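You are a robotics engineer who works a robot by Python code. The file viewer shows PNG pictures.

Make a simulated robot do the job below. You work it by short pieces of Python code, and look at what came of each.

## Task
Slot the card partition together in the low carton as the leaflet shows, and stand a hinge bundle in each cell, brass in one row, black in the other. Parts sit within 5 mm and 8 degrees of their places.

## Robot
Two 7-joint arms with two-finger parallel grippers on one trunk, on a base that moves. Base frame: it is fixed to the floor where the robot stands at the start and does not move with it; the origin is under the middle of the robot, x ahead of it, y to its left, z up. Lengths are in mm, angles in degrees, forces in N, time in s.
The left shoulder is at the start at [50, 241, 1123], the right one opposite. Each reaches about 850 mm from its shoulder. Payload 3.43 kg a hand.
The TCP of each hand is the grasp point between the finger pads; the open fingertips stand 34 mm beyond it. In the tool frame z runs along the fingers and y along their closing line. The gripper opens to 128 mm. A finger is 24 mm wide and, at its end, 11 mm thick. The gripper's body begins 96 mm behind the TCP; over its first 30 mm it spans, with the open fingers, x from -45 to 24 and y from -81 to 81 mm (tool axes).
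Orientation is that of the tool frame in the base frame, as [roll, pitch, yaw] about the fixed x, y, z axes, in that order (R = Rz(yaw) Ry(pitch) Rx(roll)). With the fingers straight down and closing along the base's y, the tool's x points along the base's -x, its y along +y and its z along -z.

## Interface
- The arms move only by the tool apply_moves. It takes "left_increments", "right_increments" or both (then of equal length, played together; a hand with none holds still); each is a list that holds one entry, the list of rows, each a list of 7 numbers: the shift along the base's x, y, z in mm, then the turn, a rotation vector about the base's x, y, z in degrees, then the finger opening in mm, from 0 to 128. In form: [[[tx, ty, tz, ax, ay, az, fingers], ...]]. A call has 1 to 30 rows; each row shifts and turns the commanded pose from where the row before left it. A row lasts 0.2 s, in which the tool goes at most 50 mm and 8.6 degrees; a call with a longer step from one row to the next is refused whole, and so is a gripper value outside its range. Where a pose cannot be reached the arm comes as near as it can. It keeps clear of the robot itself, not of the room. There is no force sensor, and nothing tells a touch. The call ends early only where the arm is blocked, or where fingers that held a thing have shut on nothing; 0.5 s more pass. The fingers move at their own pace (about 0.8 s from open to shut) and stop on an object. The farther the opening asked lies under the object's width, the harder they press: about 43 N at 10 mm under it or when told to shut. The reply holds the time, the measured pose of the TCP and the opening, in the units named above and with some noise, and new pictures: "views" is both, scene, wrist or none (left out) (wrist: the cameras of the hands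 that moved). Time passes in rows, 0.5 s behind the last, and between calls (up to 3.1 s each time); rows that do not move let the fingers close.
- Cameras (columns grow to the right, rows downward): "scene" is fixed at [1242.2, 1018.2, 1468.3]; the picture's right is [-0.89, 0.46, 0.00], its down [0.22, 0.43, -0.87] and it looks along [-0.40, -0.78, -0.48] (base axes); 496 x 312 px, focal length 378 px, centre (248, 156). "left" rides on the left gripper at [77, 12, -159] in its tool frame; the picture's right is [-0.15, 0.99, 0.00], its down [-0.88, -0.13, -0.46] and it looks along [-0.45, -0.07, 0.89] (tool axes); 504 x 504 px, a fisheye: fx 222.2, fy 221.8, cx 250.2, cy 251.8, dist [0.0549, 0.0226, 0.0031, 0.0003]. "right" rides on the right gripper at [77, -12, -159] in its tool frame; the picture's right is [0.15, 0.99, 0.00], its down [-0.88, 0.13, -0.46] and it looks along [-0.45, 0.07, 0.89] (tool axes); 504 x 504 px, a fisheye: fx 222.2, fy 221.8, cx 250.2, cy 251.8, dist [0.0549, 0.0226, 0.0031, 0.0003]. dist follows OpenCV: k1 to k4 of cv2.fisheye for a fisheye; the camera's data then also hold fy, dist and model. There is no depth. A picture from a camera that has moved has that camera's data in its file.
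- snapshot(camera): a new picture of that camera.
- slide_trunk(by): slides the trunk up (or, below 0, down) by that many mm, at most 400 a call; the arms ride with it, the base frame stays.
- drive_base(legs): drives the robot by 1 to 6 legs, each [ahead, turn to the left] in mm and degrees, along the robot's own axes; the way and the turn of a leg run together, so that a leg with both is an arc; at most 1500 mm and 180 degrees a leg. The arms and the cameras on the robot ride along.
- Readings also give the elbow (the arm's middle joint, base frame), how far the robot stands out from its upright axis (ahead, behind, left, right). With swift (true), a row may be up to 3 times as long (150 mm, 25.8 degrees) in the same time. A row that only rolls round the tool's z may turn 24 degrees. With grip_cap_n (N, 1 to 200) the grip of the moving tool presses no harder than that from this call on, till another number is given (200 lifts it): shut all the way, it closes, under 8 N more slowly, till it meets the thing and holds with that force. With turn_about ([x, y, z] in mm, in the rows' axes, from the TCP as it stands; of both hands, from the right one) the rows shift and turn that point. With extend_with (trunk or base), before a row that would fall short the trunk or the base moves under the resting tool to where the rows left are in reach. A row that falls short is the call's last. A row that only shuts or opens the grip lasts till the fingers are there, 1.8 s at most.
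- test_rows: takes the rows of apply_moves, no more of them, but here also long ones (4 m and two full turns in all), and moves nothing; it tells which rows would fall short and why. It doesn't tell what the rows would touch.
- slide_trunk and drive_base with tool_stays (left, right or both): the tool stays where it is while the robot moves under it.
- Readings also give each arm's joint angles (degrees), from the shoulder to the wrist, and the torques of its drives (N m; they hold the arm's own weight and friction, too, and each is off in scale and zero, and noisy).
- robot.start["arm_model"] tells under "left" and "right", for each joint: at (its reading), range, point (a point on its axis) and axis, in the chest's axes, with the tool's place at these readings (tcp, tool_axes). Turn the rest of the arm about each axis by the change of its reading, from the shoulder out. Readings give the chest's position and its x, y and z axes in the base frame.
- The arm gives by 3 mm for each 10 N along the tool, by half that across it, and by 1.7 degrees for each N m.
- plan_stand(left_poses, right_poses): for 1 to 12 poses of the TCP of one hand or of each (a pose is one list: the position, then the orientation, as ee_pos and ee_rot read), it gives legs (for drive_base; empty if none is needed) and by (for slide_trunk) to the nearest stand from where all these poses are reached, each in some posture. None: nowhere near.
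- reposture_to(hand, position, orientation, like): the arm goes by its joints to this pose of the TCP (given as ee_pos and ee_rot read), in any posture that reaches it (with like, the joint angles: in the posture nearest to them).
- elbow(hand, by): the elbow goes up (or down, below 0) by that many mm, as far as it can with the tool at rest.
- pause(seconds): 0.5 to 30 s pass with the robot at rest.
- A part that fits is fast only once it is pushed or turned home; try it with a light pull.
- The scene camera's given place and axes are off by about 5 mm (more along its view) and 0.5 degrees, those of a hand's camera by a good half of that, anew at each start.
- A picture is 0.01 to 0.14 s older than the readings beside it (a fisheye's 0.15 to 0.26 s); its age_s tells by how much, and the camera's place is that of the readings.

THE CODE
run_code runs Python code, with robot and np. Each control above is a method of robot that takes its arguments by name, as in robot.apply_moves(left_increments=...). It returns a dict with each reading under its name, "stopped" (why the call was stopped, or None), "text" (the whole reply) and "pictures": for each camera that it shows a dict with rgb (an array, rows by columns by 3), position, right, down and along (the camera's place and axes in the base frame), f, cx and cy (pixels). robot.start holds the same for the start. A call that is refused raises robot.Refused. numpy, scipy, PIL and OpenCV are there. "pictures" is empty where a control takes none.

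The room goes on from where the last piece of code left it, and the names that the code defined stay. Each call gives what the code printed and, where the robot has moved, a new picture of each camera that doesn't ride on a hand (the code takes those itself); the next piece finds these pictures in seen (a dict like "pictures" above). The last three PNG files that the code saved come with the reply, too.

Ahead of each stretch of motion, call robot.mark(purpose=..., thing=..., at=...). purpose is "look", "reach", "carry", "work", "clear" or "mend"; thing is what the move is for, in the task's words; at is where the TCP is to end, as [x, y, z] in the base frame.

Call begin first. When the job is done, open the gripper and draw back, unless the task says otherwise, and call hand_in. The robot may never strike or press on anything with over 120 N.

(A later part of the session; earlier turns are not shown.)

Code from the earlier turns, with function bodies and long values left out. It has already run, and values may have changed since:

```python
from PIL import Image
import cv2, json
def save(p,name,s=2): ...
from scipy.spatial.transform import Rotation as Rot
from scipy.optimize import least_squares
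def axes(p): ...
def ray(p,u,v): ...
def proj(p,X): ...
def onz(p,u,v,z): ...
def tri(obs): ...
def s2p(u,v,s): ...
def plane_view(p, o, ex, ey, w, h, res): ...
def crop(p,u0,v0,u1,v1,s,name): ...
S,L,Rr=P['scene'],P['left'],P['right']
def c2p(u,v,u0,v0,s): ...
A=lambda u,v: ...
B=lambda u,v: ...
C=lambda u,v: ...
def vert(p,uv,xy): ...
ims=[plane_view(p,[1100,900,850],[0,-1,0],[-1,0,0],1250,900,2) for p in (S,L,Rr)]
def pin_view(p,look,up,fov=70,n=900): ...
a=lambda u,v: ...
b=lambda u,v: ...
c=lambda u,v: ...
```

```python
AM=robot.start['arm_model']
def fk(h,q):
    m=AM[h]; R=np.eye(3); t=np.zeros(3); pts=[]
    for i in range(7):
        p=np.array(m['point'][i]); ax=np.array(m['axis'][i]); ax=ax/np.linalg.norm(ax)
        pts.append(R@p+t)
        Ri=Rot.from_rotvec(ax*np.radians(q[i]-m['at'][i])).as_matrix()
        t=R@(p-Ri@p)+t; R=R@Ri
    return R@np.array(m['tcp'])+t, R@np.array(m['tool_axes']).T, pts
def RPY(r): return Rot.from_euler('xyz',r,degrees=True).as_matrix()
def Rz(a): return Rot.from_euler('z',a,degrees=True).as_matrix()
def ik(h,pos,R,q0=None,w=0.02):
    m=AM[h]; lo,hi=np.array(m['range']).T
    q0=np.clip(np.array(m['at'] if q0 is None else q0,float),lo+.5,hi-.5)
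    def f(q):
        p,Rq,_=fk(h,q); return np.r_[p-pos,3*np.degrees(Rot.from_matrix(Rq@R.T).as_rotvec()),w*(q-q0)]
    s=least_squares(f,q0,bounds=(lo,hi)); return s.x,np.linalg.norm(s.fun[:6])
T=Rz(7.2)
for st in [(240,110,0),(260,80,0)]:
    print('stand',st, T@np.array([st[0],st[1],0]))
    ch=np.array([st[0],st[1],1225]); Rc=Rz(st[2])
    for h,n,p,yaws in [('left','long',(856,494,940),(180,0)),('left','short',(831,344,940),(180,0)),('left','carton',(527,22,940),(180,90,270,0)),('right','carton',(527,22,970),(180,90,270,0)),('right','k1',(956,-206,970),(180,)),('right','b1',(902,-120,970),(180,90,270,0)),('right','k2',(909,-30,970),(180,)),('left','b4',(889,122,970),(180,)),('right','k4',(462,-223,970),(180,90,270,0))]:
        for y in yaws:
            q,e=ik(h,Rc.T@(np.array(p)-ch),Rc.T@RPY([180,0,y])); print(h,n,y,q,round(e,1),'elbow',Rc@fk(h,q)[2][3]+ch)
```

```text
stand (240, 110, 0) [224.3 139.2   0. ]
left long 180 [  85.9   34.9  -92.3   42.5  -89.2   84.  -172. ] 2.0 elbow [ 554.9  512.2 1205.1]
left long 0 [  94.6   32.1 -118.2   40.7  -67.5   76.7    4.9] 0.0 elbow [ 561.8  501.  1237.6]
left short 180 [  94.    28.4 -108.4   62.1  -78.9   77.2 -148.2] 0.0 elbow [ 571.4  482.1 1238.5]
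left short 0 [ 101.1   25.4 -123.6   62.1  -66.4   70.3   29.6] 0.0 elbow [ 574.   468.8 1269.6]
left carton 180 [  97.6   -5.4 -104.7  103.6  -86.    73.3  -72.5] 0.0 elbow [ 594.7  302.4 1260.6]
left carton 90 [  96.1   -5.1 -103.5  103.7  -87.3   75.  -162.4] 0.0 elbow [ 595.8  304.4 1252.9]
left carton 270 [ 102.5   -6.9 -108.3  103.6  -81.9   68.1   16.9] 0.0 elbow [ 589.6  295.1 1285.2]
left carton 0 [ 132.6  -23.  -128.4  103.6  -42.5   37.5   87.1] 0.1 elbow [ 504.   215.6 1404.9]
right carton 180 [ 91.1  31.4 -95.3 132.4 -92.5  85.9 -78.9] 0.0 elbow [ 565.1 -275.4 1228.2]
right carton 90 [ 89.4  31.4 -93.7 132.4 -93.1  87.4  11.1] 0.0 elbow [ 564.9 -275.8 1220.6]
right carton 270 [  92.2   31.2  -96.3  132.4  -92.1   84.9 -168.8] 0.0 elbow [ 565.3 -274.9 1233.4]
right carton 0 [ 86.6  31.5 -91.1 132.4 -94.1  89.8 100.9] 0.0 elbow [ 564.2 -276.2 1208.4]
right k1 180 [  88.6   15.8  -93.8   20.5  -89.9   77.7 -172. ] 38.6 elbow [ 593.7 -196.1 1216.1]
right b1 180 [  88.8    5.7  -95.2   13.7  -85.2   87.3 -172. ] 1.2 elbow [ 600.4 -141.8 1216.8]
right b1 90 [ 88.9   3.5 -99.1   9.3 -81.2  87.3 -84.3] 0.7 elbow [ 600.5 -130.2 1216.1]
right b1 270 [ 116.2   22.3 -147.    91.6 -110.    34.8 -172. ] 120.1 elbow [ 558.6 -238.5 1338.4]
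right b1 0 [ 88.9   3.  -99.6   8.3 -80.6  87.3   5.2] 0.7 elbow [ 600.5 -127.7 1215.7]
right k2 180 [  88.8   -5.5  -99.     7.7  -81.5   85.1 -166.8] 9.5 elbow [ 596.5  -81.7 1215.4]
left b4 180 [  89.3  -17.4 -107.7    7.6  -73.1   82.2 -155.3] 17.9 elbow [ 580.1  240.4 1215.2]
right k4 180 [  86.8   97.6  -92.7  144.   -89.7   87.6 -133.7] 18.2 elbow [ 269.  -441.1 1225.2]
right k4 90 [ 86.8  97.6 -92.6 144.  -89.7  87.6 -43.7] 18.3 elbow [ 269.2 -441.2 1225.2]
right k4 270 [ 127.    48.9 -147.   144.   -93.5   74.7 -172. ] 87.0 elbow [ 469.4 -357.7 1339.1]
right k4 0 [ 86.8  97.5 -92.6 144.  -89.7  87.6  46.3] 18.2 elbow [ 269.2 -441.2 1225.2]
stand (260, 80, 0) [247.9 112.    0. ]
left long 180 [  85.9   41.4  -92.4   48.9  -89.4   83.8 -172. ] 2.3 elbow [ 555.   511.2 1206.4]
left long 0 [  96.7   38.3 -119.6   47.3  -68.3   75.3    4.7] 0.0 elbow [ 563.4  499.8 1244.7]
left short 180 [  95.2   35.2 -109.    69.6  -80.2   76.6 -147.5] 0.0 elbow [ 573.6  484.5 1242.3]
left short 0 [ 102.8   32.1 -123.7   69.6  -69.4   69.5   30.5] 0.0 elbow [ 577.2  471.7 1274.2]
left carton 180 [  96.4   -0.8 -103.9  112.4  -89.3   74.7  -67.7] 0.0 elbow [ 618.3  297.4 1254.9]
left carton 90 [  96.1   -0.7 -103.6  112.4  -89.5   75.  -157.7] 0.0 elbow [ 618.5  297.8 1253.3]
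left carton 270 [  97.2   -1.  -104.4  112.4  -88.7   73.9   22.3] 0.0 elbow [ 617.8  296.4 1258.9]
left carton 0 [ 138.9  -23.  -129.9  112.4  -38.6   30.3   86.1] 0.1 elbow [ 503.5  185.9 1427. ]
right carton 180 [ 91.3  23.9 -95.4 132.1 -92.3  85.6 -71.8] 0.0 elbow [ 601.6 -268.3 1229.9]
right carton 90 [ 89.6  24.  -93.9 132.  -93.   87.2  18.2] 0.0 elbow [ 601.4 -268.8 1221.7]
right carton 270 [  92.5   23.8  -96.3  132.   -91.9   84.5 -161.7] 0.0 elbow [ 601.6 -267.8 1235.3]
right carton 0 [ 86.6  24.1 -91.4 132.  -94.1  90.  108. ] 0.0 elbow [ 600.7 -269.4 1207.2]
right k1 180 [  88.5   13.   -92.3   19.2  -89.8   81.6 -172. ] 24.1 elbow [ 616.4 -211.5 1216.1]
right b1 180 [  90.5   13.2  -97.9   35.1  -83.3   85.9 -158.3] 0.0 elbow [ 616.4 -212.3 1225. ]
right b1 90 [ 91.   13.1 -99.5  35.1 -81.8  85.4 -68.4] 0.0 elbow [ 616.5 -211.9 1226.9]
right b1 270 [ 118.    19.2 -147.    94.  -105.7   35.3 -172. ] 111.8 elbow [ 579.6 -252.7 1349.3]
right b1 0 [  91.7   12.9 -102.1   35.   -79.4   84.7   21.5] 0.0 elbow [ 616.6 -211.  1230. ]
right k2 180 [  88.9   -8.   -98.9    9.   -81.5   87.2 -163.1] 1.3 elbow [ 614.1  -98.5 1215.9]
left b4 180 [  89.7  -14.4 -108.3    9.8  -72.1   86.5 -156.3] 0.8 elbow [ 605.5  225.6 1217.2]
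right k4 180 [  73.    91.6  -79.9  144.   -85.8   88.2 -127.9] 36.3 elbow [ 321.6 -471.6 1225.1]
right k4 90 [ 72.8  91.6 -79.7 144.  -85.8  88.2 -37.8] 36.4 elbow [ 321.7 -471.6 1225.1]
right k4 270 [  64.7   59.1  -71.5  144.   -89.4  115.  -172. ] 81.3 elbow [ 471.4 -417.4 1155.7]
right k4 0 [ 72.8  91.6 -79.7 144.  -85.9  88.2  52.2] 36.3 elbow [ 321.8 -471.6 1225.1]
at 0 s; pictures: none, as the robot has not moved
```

```python
LOG=[]; ST={}
def upd(r):
    global ST
    if 'left_ee_pos' in r: ST=r
    if r.get('stopped'): print('STOPPED:',r['stopped'])
    return r
def snap(c,n=1):
    ps=[]; rs=[]
    for i in range(n):
        r=robot.snapshot(camera=c); ps.append(r['pictures'][c]); rs.append(r)
    p=dict(ps[-1]); p['rgb']=np.mean([x['rgb'].astype(float) for x in ps],0).round().astype(np.uint8)
    for k in ('position','right','down','along'): p[k]=np.mean([x[k] for x in ps],0)
    p['cam']=c; p['sd']=np.std([x['position'] for x in ps],0); p['text']=rs[-1]['text']
    LOG.append(p); return p
S0=snap('scene',4); L0=snap('left',4); R0=snap('right',4)
print(L0['text'],L0['sd'],L0['position'],R0['position'])
robot.mark(purpose='reach',thing='long partition strip',at=[788,597,940])
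upd(robot.slide_trunk(by=100)); print(ST['text'])
upd(robot.drive_base(legs=[[0,38]])); print(ST['text'])
L1=snap('left',3); R1=snap('right',3); S1=snap('scene')
save(L1,'a.png'); save(R1,'b.png'); crop(S1,320,0,496,180,6,'c.png')
```

```text
taken [0. 0. 0.] [ 308.2  226.5 1351.6] [ 223.7  -45.8 1366.2]
time: 1.8
left_ee_pos: [384.3, 216.9, 1293.8]
left_ee_rot: [-180.0, 0.0, -180.0]
left_gripper_width: 128.1
left_joint angles: [133.4, 41.8, -91.2, 91.7, -54.5, 115.2, -122.2]
left_joint torques: [11.39, -2.15, 7.28, -1.73, 0.19, 0.05, -0.06]
left_elbow: [229.4, 432.3, 1388.7]
right_ee_pos: [303.3, -32.8, 1305.7]
right_ee_rot: [179.7, -0.1, 179.9]
right_gripper_width: 128.0
right_joint angles: [125.3, 14.6, -69.0, 90.7, -51.5, 114.8, -88.4]
right_joint torques: [10.05, 2.56, 4.81, -4.97, 0.01, 0.19, -0.26]
right_elbow: [294.8, -301.5, 1406.7]
trunk travel left (down, up): [-394.0, 7.0]
robot x, y, heading: [-1.8, -0.9, -0.1]
stands out: [431.0, 280.0, 496.0, 366.0]
chest position: [1.3, 0.4, 1223.2]
chest axes: [[1.0, 0.0, -0.0003], [0.0, 1.0, -0.0001], [0.0003, 0.0001, 1.0]]
time: 4.1
left_ee_pos: [172.2, 405.6, 1293.0]
left_ee_rot: [179.9, 0.0, -142.4]
left_gripper_width: 128.1
left_joint angles: [133.3, 41.7, -91.2, 91.6, -54.6, 115.2, -122.2]
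left_joint torques: [10.28, -2.05, 6.87, -2.02, 0.03, 0.1, -0.1]
left_elbow: [-83.4, 482.3, 1388.8]
right_ee_pos: [260.7, 159.5, 1307.6]
right_ee_rot: [180.0, 0.0, -142.3]
right_gripper_width: 128.0
right_joint angles: [125.4, 14.4, -68.9, 90.3, -51.6, 115.0, -88.5]
right_joint torques: [9.14, 3.3, 4.46, -4.39, -0.05, 0.02, -0.2]
right_elbow: [416.8, -58.4, 1406.4]
trunk travel left (down, up): [-394.0, 7.0]
robot x, y, heading: [1.4, 0.8, 37.6]
stands out: [431.0, 280.0, 495.0, 366.0]
chest position: [1.4, -0.0, 1223.2]
chest axes: [[0.7913, 0.6114, -0.0001], [-0.6114, 0.7913, 0.0005], [0.0004, -0.0003, 1.0]]
at 4 s; pictures: scene, a.png, b.png, c.png
```

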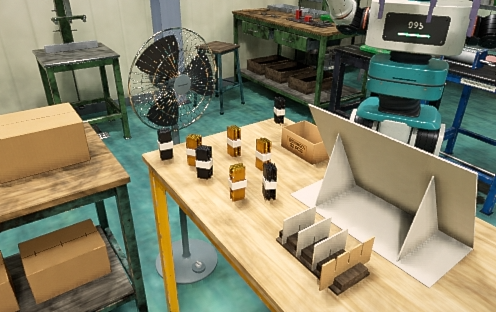

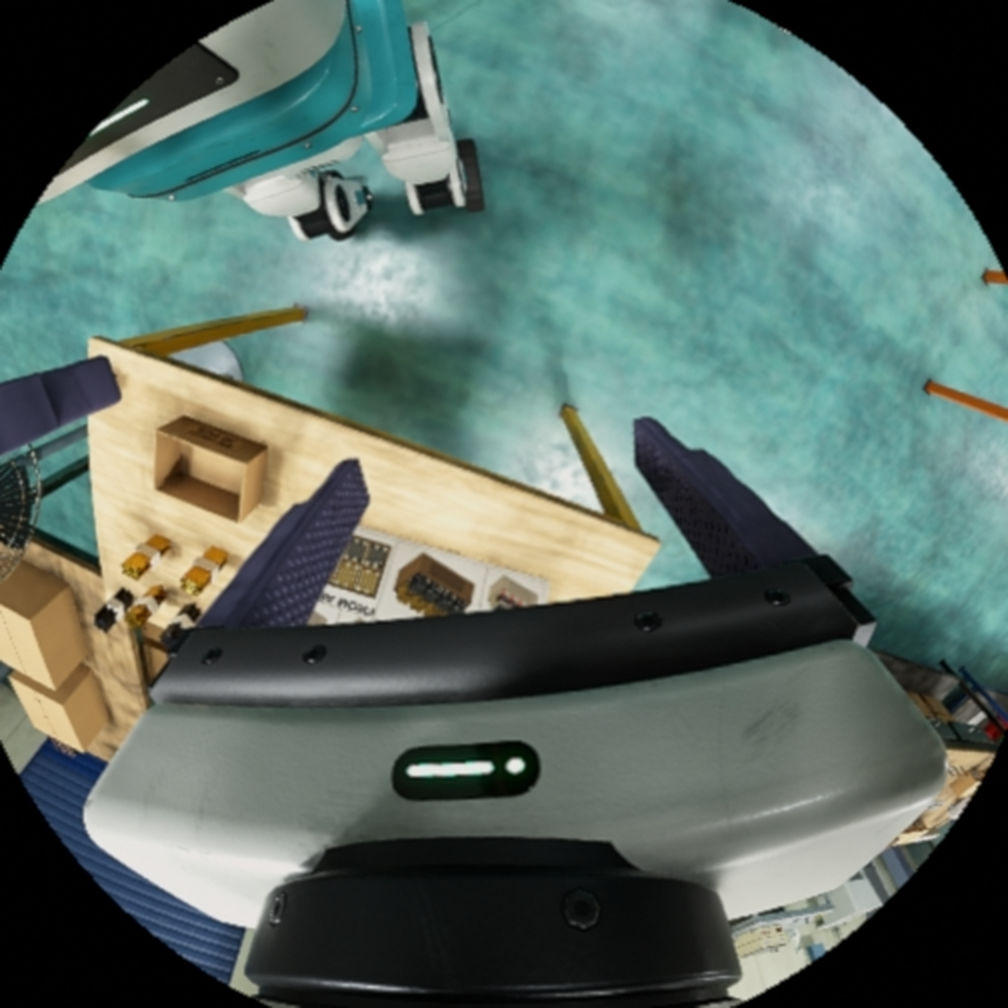

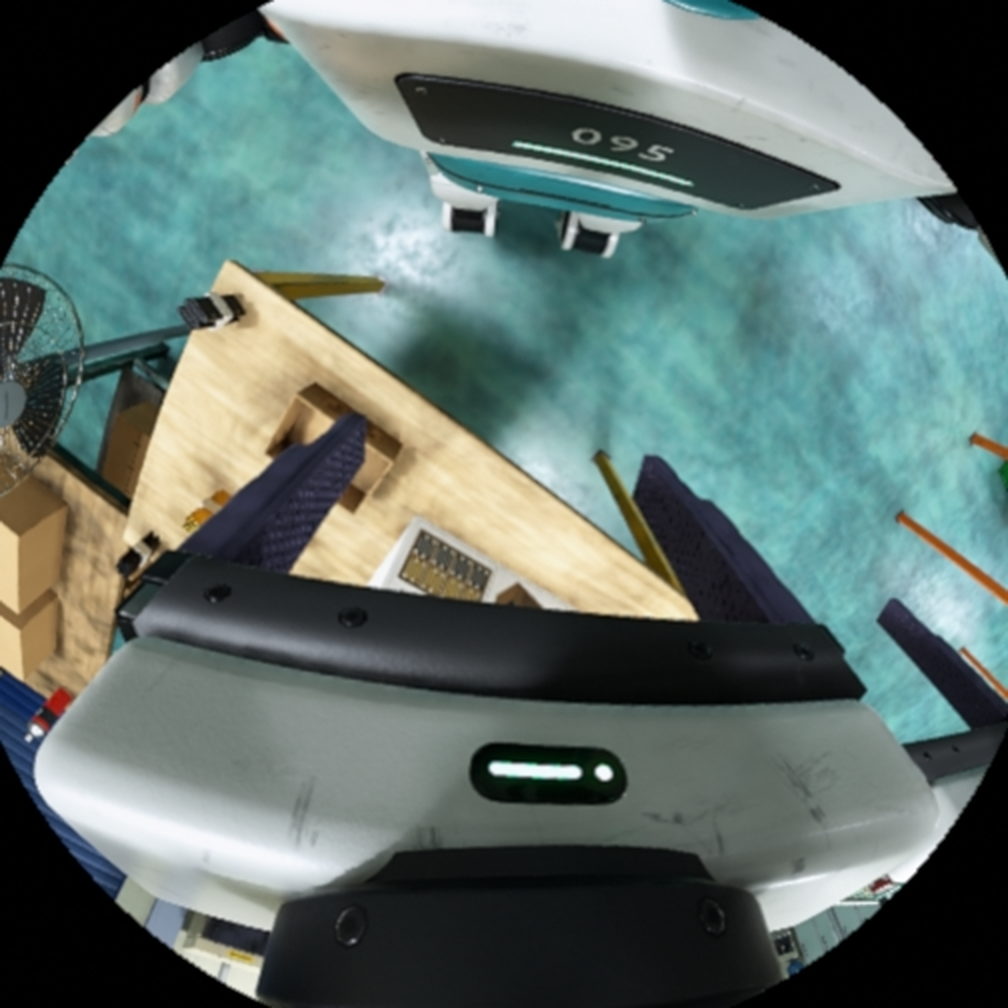

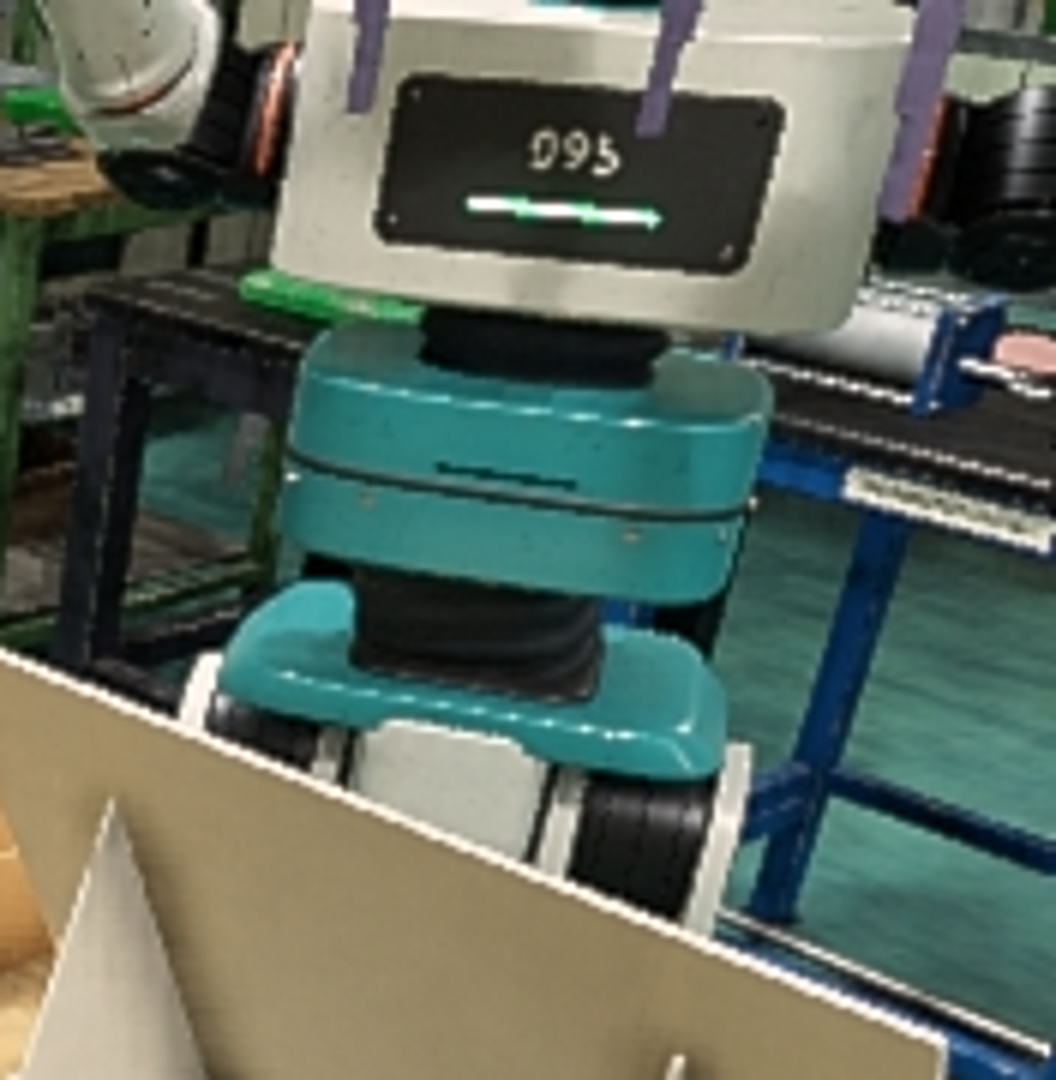

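```python
X,e=tri([(L1,*s2p(411,111,2)),(S1,*c2p(700,772,320,0,6))]); Xr=Rz(-37.6)@X; print(Xr,e)
if Xr[0]<100:
    upd(robot.drive_base(legs=[[266,-30.5]])); print(ST['text'])
    L2=snap('left',4); R2=snap('right',4)
    save(L2,'a.png'); save(R2,'b.png')
```

```text
[ 51.9 150.9 837.7] [1.5, 1.5]
time: 6.3
left_ee_pos: [598.6, 365.8, 1293.7]
left_ee_rot: [179.9, 0.0, -172.4]
left_gripper_width: 128.1
left_joint angles: [133.3, 41.6, -91.1, 91.6, -54.6, 115.2, -122.1]
left_joint torques: [11.07, -2.04, 7.16, -2.02, 0.09, 0.12, -0.11]
left_elbow: [414.8, 558.4, 1394.0]
right_ee_pos: [549.9, 110.2, 1307.9]
right_ee_rot: [179.9, 0.0, -172.3]
right_gripper_width: 128.0
right_joint angles: [125.4, 14.4, -68.9, 90.3, -51.5, 115.0, -88.4]
right_joint torques: [9.9, 2.9, 4.3, -4.32, -0.08, 0.03, -0.24]
right_elbow: [577.5, -155.7, 1403.9]
trunk travel left (down, up): [-394.0, 7.0]
robot x, y, heading: [241.1, 103.9, 7.7]
stands out: [432.0, 280.0, 495.0, 366.0]
chest position: [245.2, 100.7, 1223.6]
chest axes: [[0.9912, 0.132, -0.0004], [-0.132, 0.9912, 0.0003], [0.0004, -0.0002, 1.0]]
at 6 s; pictures: scene, a.png, b.png
```

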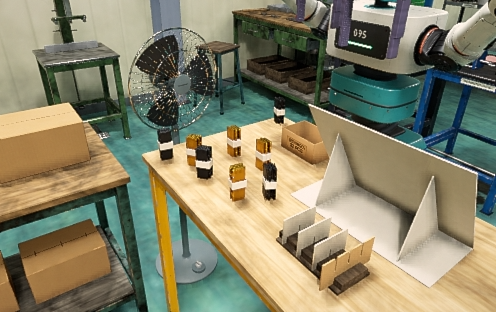

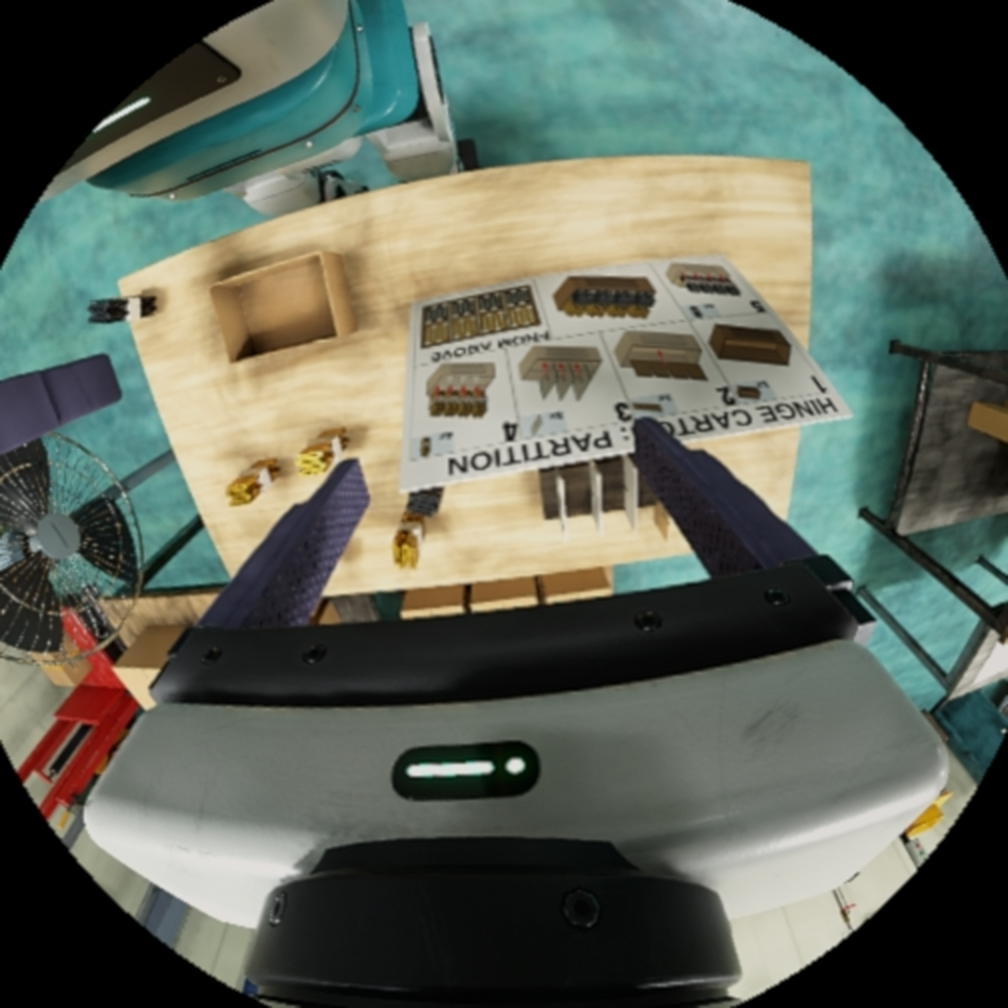

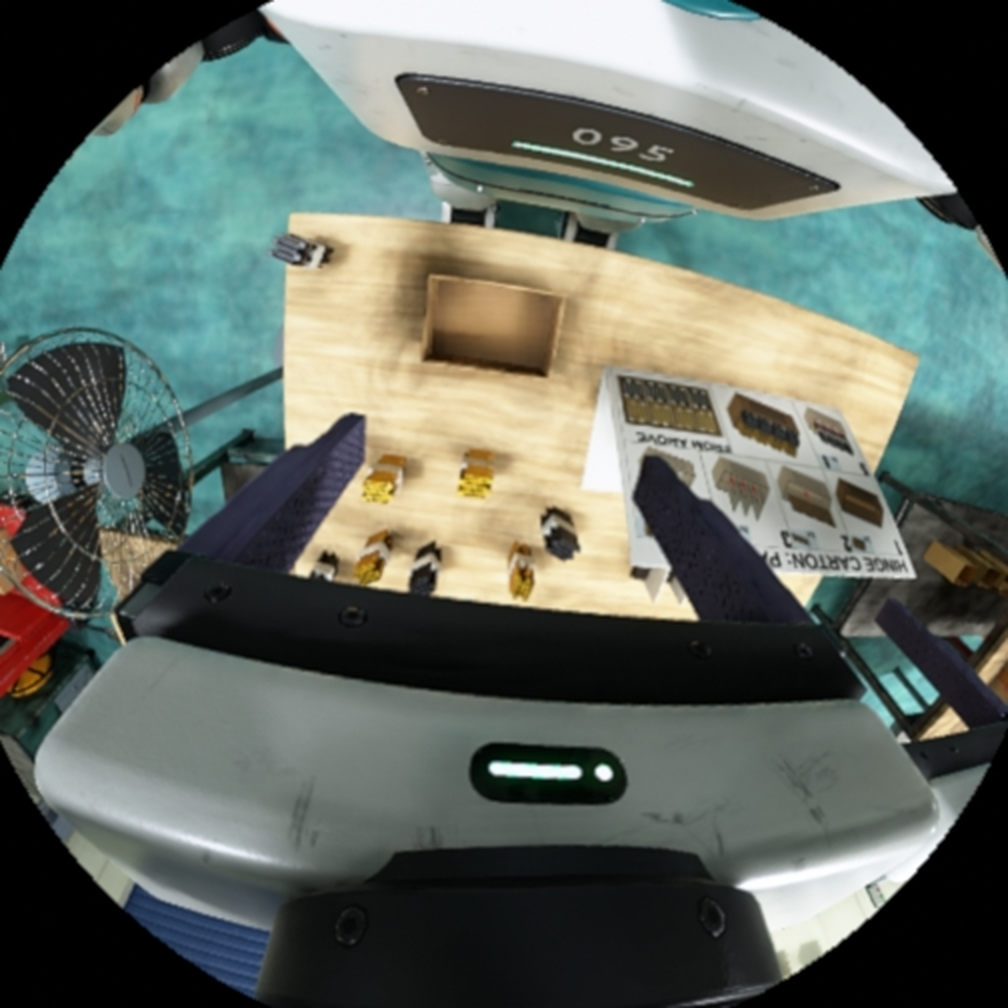

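```python
TL=tri([(L2,*s2p(854,418,2)),(R2,*s2p(916,578,2)),(L0,*C(1392,690))]); TR=tri([(L2,*s2p(400,492,2)),(R2,*s2p(630,567,2)),(S0,*A(1180,170))])
BL=tri([(L2,*s2p(723,255,2)),(R2,*s2p(843,405,2)),(L0,*C(985,85))]); BR=tri([(L2,*s2p(411,300,2)),(R2,*s2p(604,365,2)),(L0,*C(88,345))])
print(TL,TR,BL,BR)
ex=TR[0]-TL[0]; ey=BL[0]-TL[0]; w=np.linalg.norm(ex); h=np.linalg.norm(ey); ex/=w; ey/=h; print(w,h)
for p,n in ((L2,'a'),(L0,'b'),(R2,'c')):
    Image.fromarray(plane_view(p,TL[0]-10*ex-10*ey,ex,ey,w+20,h+20,0.33)).save(n+'.png')
```

```text
(array([ 605. ,  695.5, 1112.1]), [2.6, 4.4, 3.4]) (array([ 680. ,  279.7, 1114.7]), [0.8, 2.2, 2.2]) (array([451.7, 657.3, 866.1]), [6.2, 7.9, 1.9]) (array([526.3, 252.3, 860.7]), [0.3, 0.3, 0.3])
422.4898805790514 292.40966184703865
at 6 s; pictures: a.png, b.png, c.png
```

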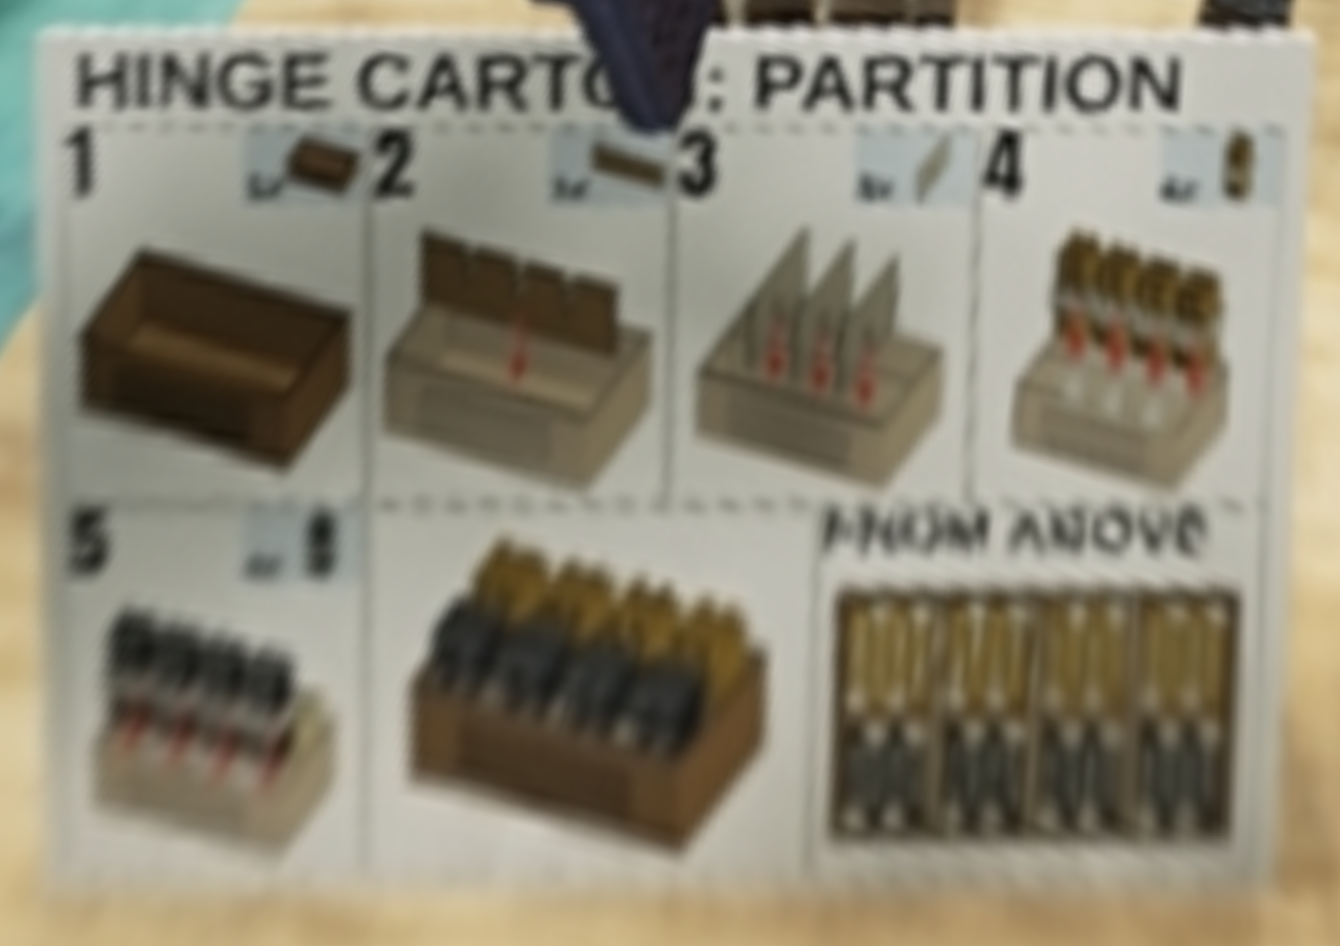

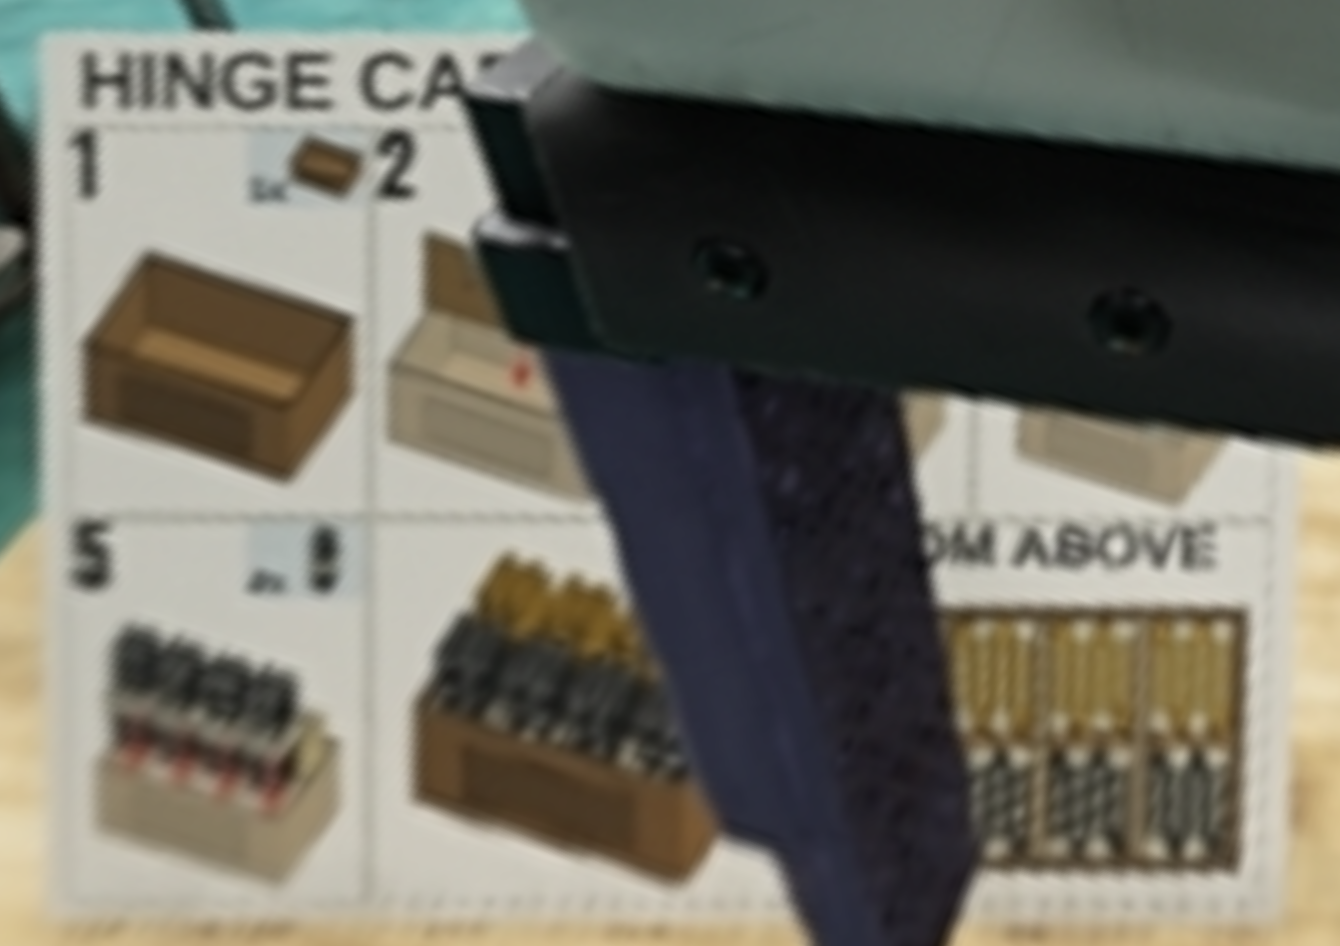

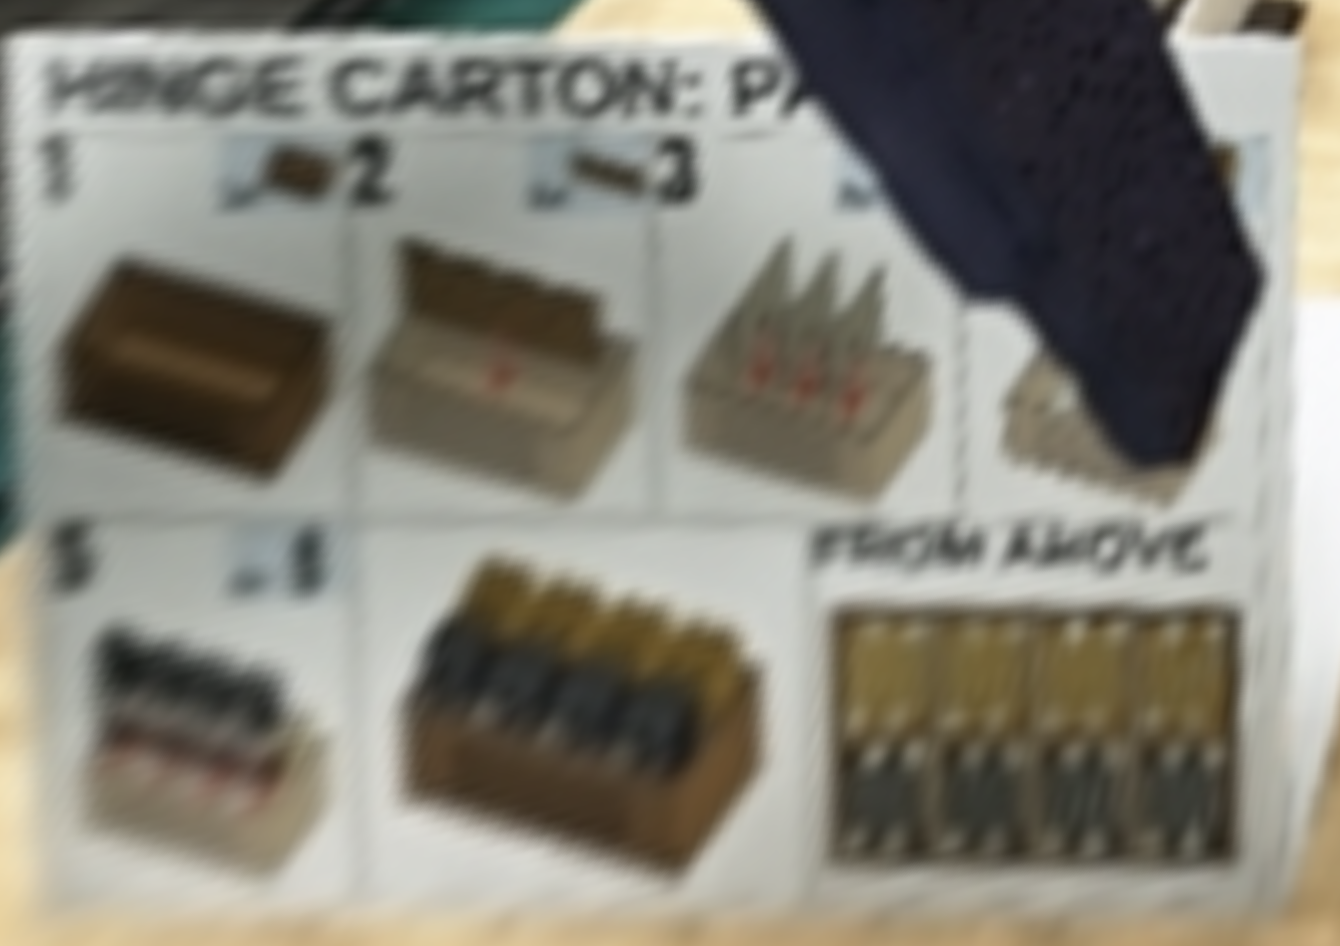

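```python
np.set_printoptions(precision=2,suppress=True,linewidth=160)
for l,r in ((L0,R0),(L1,R1),(L2,R2)):
    print(l['position'],r['position'],axes(l)@(r['position']-l['position']),np.degrees(Rot.from_matrix(axes(l)@axes(r).T).as_rotvec()))
for h,p in (('left',L2),('right',R2)):
    R=RPY(ST[h+'_ee_rot']); print(R.T@(p['position']-ST[h+'_ee_pos'])); print(np.round(axes(p)@R,4).tolist())
def W(u,v,z): return T@np.array([u,v,z],float)
def UV(X): return np.asarray(X)@T
def top(p,u0,u1,v0,v1,z,res):
    # far (u1) at top, left (v1) at left
    return plane_view(p,W(u1,v1,z),W(0,-1,0),W(-1,0,0),v1-v0,u1-u0,res)
def grid(im,u1,v1,res,step=20):
    im=im.copy(); H,Wd=im.shape[:2]
    for u in np.arange(np.floor(u1/step)*step,u1-H*res,-step):
        y=int(round((u1-u)/res)); cv2.line(im,(0,y),(10,y),(255,0,0),1); cv2.putText(im,'%d'%u,(12,y+4),0,0.4,(255,0,0),1)
        for v in np.arange(np.floor(v1/step)*step,v1-Wd*res,-step):
            x=int(round((v1-v)/res)); cv2.circle(im,(x,y),1,(0,0,255),-1)
    for v in np.arange(np.floor(v1/step)*step,v1-Wd*res,-step):
        x=int(round((v1-v)/res)); cv2.line(im,(x,0),(x,10),(255,0,0),1); cv2.putText(im,'%d'%v,(x-10,22),0,0.4,(255,0,0),1)
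    return im
def topg(p,u0,u1,v0,v1,z,res,step=20): return grid(top(p,u0,u1,v0,v1,z,res),u1,v1,res,step)
def sv(im,n): Image.fromarray(im).save(n)
sv(np.hstack([topg(p,440,620,-90,130,920,0.3) for p in (L2,R2)]),'a.png')
sv(topg(R2,680,1000,-260,220,955,0.35),'b.png')
sv(np.hstack([topg(p,760,950,300,540,925,0.33) for p in (L2,S0)]),'c.png')
cur=np.array(ST['left_ee_pos'])
for dy in (-0.4,179.6,-179.9):
    a1=W(856,494,1200)-cur
    print(robot.test_rows(left_increments=[[[*a1,0,0,dy,30],[0,0,-260,0,0,0,30]]])['text'])
```

```text
[ 308.2  226.5 1351.6] [ 223.7  -45.8 1366.2] [-281.8   -32.14  -32.52] [  0.12   7.92 -14.92]
[ 104.5  366.6 1451.6] [ 205.6  102.2 1466.9] [-280.05  -29.74  -32.41] [  0.06   7.81 -14.92]
[ 519.8  366.8 1451. ] [ 473.5   89.  1467. ] [-278.38  -30.47  -33.9 ] [  0.08   7.68 -14.83]
[  77.98   11.69 -157.28]
[[-0.1455, 0.9894, 0.0007], [-0.8805, -0.1292, -0.4561], [-0.4512, -0.067, 0.8899]]
[  78.55  -10.49 -159.12]
[[0.1432, 0.9897, -0.0008], [-0.8814, 0.1272, -0.4549], [-0.4501, 0.0658, 0.8906]]
left hand would fall short: row 1, 2 (row 1: joint 6, 7 at its end (1 is at the shoulder); short by 46.0 mm and 0.0 degrees; another posture of the arm reaches the last pose; with extend_with the robot looks for a place from which the rows are in reach)
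left hand would fall short: row 1 (row 1: the arm is stretched; short by 10.0 mm and 5.0 degrees; another posture of the arm reaches the last pose; with extend_with the robot looks for a place from which the rows are in reach)
left hand would fall short: row 1, 2 (row 1: joint 6, 7 at its end (1 is at the shoulder); short by 245.0 mm and 141.0 degrees; another posture of the arm reaches the last pose; with extend_with the robot looks for a place from which the rows are in reach)
at 6 s; pictures: scene, a.png, b.png, c.png
```

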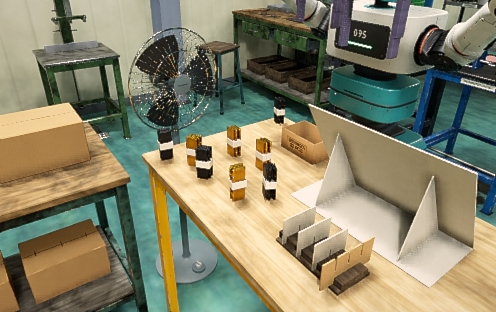

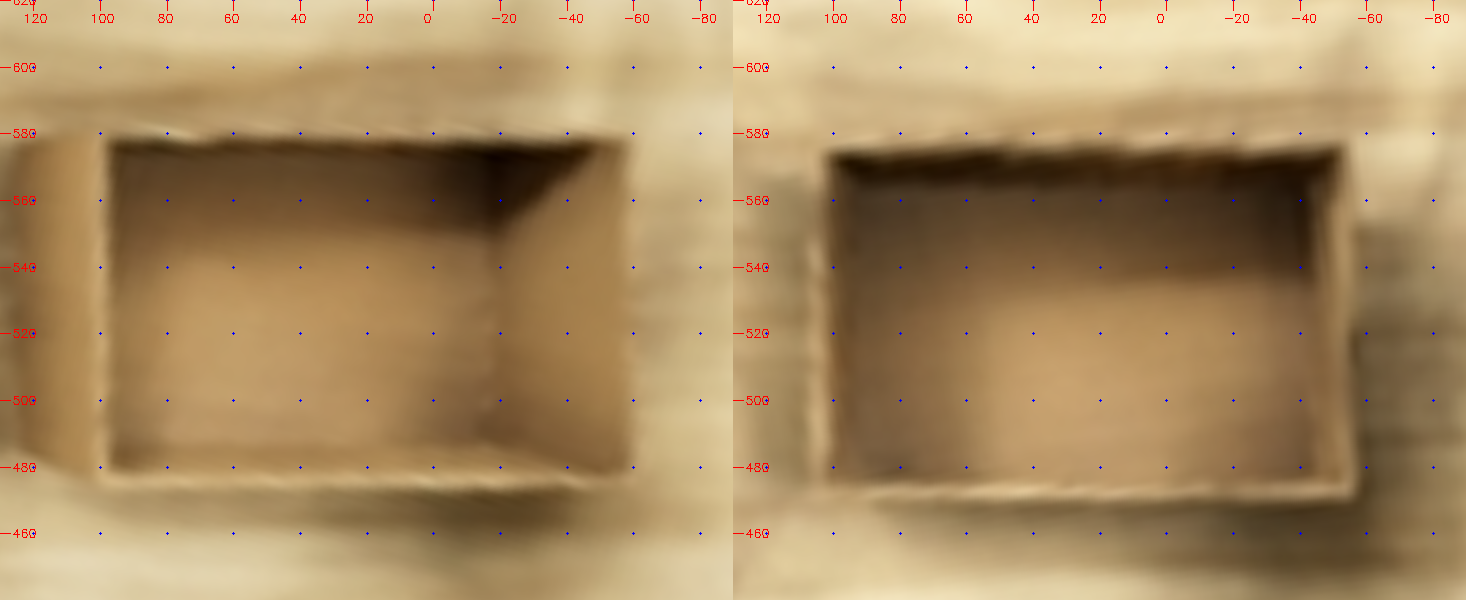

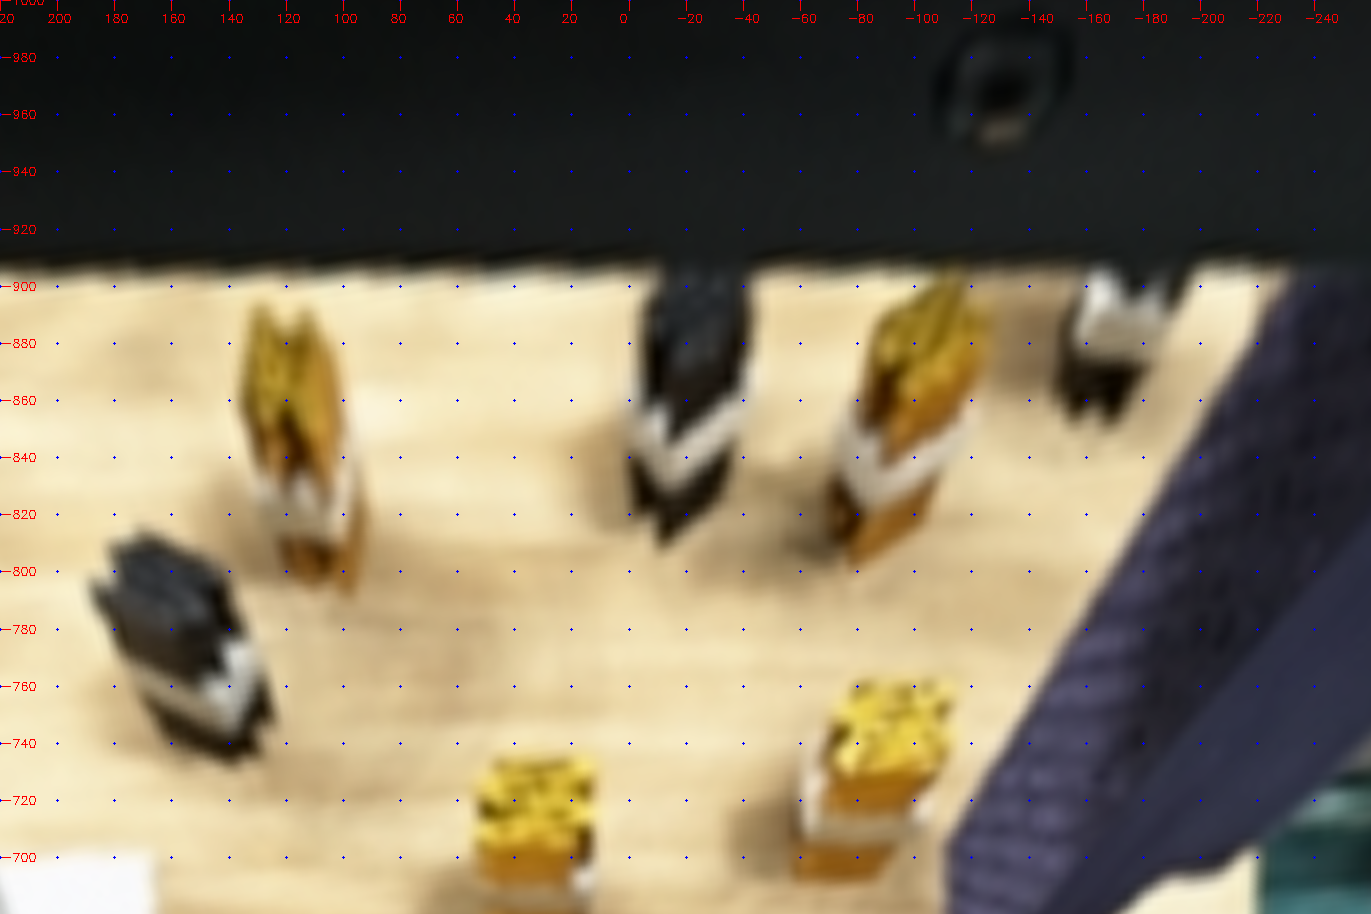

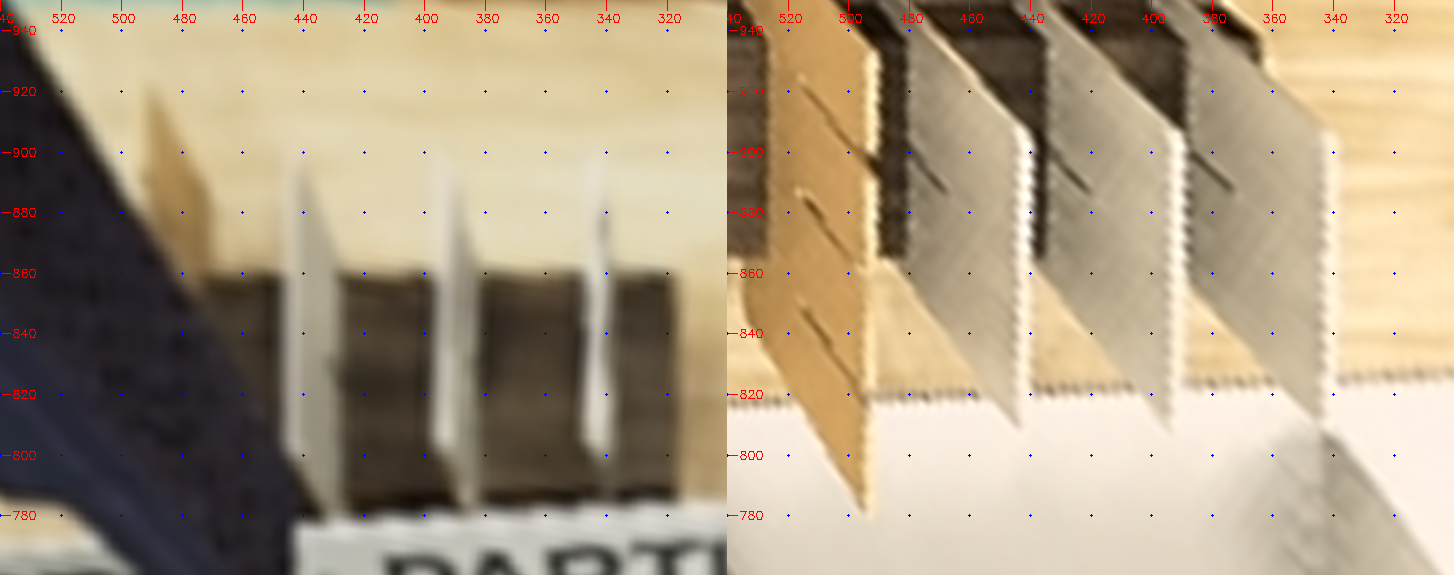

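```python
from scipy.ndimage import gaussian_filter1d
CMD={h:dict(p=np.array(ST[h+'_ee_pos'],float),R=RPY(ST[h+'_ee_rot']),g=128.) for h in ('left','right')}
def DOWN(yaw,tilt=0): return T@Rz(yaw)@RPY([180,0,0])@Rot.from_euler('y',tilt,degrees=True).as_matrix()
def dense(h,wps,rnd,vmax,wmax):
    c=CMD[h]; pts=[(c['p'],c['R'],c['g'])]
    for w in wps:
        p,R,g=(list(w)+[None,None])[:3]
        pts.append((pts[-1][0] if p is None else np.array(p,float),pts[-1][1] if R is None else R,pts[-1][2] if g is None else g))
    D=[np.r_[pts[0][0],0,pts[0][2]]]; rv=[]
    for i in range(len(pts)-1):
        r=Rot.from_matrix(pts[i+1][1]@pts[i][1].T).as_rotvec(); rv.append(r)
        n=max(2,int(max(np.linalg.norm(pts[i+1][0]-pts[i][0]),np.degrees(np.linalg.norm(r)))*2))
        a=np.r_[pts[i][0],i,pts[i][2]]; b=np.r_[pts[i+1][0],i+1,pts[i+1][2]]
        D+= [a+(b-a)*k/n for k in range(1,n+1)]
    D=np.array(D)
    if rnd>0 and len(pts)>2:
        m=len(D)-1; E=np.vstack([2*D[0]-D[m:0:-1],D,2*D[-1]-D[-2::-1]])
        D2=gaussian_filter1d(E,rnd*2,axis=0,truncate=2.5)[m:m+len(D)]; D2[0]=D[0]; D2[-1]=D[-1]; D=D2
    def Rat(s):
        i=int(min(max(s,0),len(rv)-1e-9)); return Rot.from_rotvec(rv[i]*(s-i)).as_matrix()@pts[i][1]
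    ang=np.interp(D[:,3],np.arange(len(pts)),np.r_[0,np.cumsum([np.degrees(np.linalg.norm(r)) for r in rv])])
    cost=np.r_[0,np.cumsum(np.maximum(np.linalg.norm(np.diff(D[:,:3],axis=0),axis=1)/vmax,np.abs(np.diff(ang))/wmax)+1e-6)]
    return D,Rat,cost
def mkrows(h,dn,n):
    D,Rat,cost=dn
    w=np.minimum(1,np.minimum(np.arange(1,n+1)/2.0,np.arange(n,0,-1)/2.5)); s=np.r_[0,np.cumsum(w)]/w.sum()*cost[-1]
    Q=np.array([np.interp(s,cost,D[:,k]) for k in range(5)]).T
    rows=[]; poses=[]
    for i in range(1,n+1):
        r=np.degrees(Rot.from_matrix(Rat(Q[i,3])@Rat(Q[i-1,3]).T).as_rotvec())
        rows.append([float(x) for x in (*(Q[i,:3]-Q[i-1,:3]),*r,np.clip(Q[i,4],0,128))]); poses.append((Q[i,:3],Rat(Q[i,3]),float(np.clip(Q[i,4],0,128))))
    return rows,poses
RES={'left':[],'right':[]}
def report(hs=('left','right')):
    for h in hs:
        d=UV(np.array(ST[h+'_ee_pos'])-CMD[h]['p']); dr=UV(np.degrees(Rot.from_matrix(RPY(ST[h+'_ee_rot'])@CMD[h]['R'].T).as_rotvec()))
        RES[h].append(np.r_[d,dr])
        print(h,'cmd',UV(CMD[h]['p']),'err',d,dr,'grip',ST[h+'_gripper_width'],'q',ST[h+'_joint angles'],'elbow',UV(ST[h+'_elbow']).round(),'tq',ST[h+'_joint torques'])
def go(left=None,right=None,rnd=12,vmax=42,wmax=8.3,n=None,test=False,**kw):
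    dn={h:dense(h,w,rnd,vmax,wmax) for h,w in (('left',left),('right',right)) if w is not None}
    N=n or max(1,int(np.ceil(max(d[2][-1] for d in dn.values())+1.3)))
    rp={h:mkrows(h,d,N) for h,d in dn.items()}
    if test:
        k=min(N,30); print(N,'rows:',robot.test_rows(**{h+'_increments':[mkrows(h,d,k)[0]] for h,d in dn.items()})['text']); return rp
    for i0 in range(0,N,30):
        r=upd(robot.apply_moves(views='none',**{h+'_increments':[v[0][i0:i0+30]] for h,v in rp.items()},**kw))
        for h,v in rp.items():
            p,R,g=v[1][min(N,i0+30)-1]; CMD[h]=dict(p=p.copy(),R=R,g=g)
        if r.get('stopped'): print(r['text']); break
    print('t',ST['time'],'rows',N,'chest',ST['chest position']); report(list(dn)); return r
def mark(purpose,thing,at): robot.mark(purpose=purpose,thing=thing,at=[round(float(x),1) for x in at])
wp=[(W(730,380,1235),DOWN(250),90),(W(815,460,1165),DOWN(320),50),(W(851,494,1060),DOWN(360),30),(W(851,494,990),DOWN(360),30)]
rp=go(left=wp,test=True)
for p,R,g in rp['left'][1]: print(UV(p),UV(R[:,0]),round(g))
```

```text
25 rows: every row is in reach
[ 645.03  293.3  1290.25] [-1.   -0.08 -0.  ] 126
[ 655.63  304.12 1283.36] [-0.98 -0.22 -0.  ] 121
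[ 666.24  314.94 1276.46] [-0.93 -0.36 -0.  ] 117
[ 676.85  325.76 1269.56] [-0.87 -0.49 -0.  ] 112
[ 687.45  336.59 1262.67] [-0.8 -0.6 -0. ] 108
[ 698.06  347.41 1255.77] [-0.7  -0.71 -0.  ] 103
[ 708.66  358.23 1248.88] [-0.59 -0.8  -0.  ] 99
[ 719.25  369.02 1241.95] [-0.47 -0.88 -0.  ] 95
[ 729.7   379.47 1234.71] [-0.34 -0.94 -0.  ] 90
[ 739.79  389.19 1226.89] [-0.21 -0.98 -0.  ] 85
[ 749.74  398.58 1218.75] [-0.07 -1.   -0.  ] 81
[ 759.67  407.92 1210.57] [ 0.08 -1.   -0.  ] 76
[ 769.59  417.27 1202.39] [ 0.22 -0.98  0.  ] 71
[ 779.52  426.61 1194.22] [ 0.35 -0.93  0.  ] 67
[ 789.45  435.96 1186.04] [ 0.48 -0.87  0.  ] 62
[ 799.37  445.29 1177.85] [ 0.6 -0.8  0. ] 57
[ 808.73  454.1  1169.27] [ 0.71 -0.7   0.  ] 53
[ 817.69  462.55 1155.52] [ 0.8  -0.59  0.  ] 48
[ 825.5   469.92 1134.37] [ 0.88 -0.47  0.  ] 44
[ 832.86  476.87 1112.91] [ 0.94 -0.34  0.  ] 40
[ 840.22  483.82 1091.45] [ 0.98 -0.21  0.  ] 36
[ 847.1   490.31 1070.45] [ 1.   -0.07  0.  ] 32
[ 850.96  493.96 1039.65] [ 1. -0.  0.] 30
[ 851.    494.   1006.55] [ 1. -0.  0.] 30
[851. 494. 990.] [ 1. -0.  0.] 30
at 6 s; pictures: scene
```

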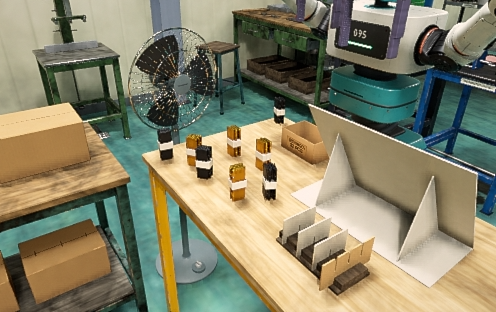

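```python
X,e=tri([(S0,*s2p(545,257,3)),(L2,*s2p(55,535,2)),(R2,*s2p(124,471,2))]); print('fan hub',UV(X),e)
mark('reach','long partition strip',W(851,494,940))
wp[-1]=(W(851,494,1000),DOWN(360),30)
go(left=wp)
L3=snap('left',4); S3=snap('scene',2)
save(L3,'a.png'); crop(S3,250,20,496,312,4,'b.png')
```

```text
fan hub [ 752.21 -479.11  987.57] [2.2, 2.9, 3.3]
t 11.9 rows 25 chest [245.2, 101.0, 1223.4]
left cmd [ 851.  494. 1000.] err [ 0.22 -0.09 -2.5 ] [-0.1 -0.1  0.2] grip 29.6 q [103.9, 38.5, -122.0, 47.3, -66.1, 80.9, 3.7] elbow [ 553.  492. 1272.] tq [17.23, -0.97, 6.41, -1.24, 0.0, -0.06, -0.05]
at 12 s; pictures: scene, a.png, b.png
```

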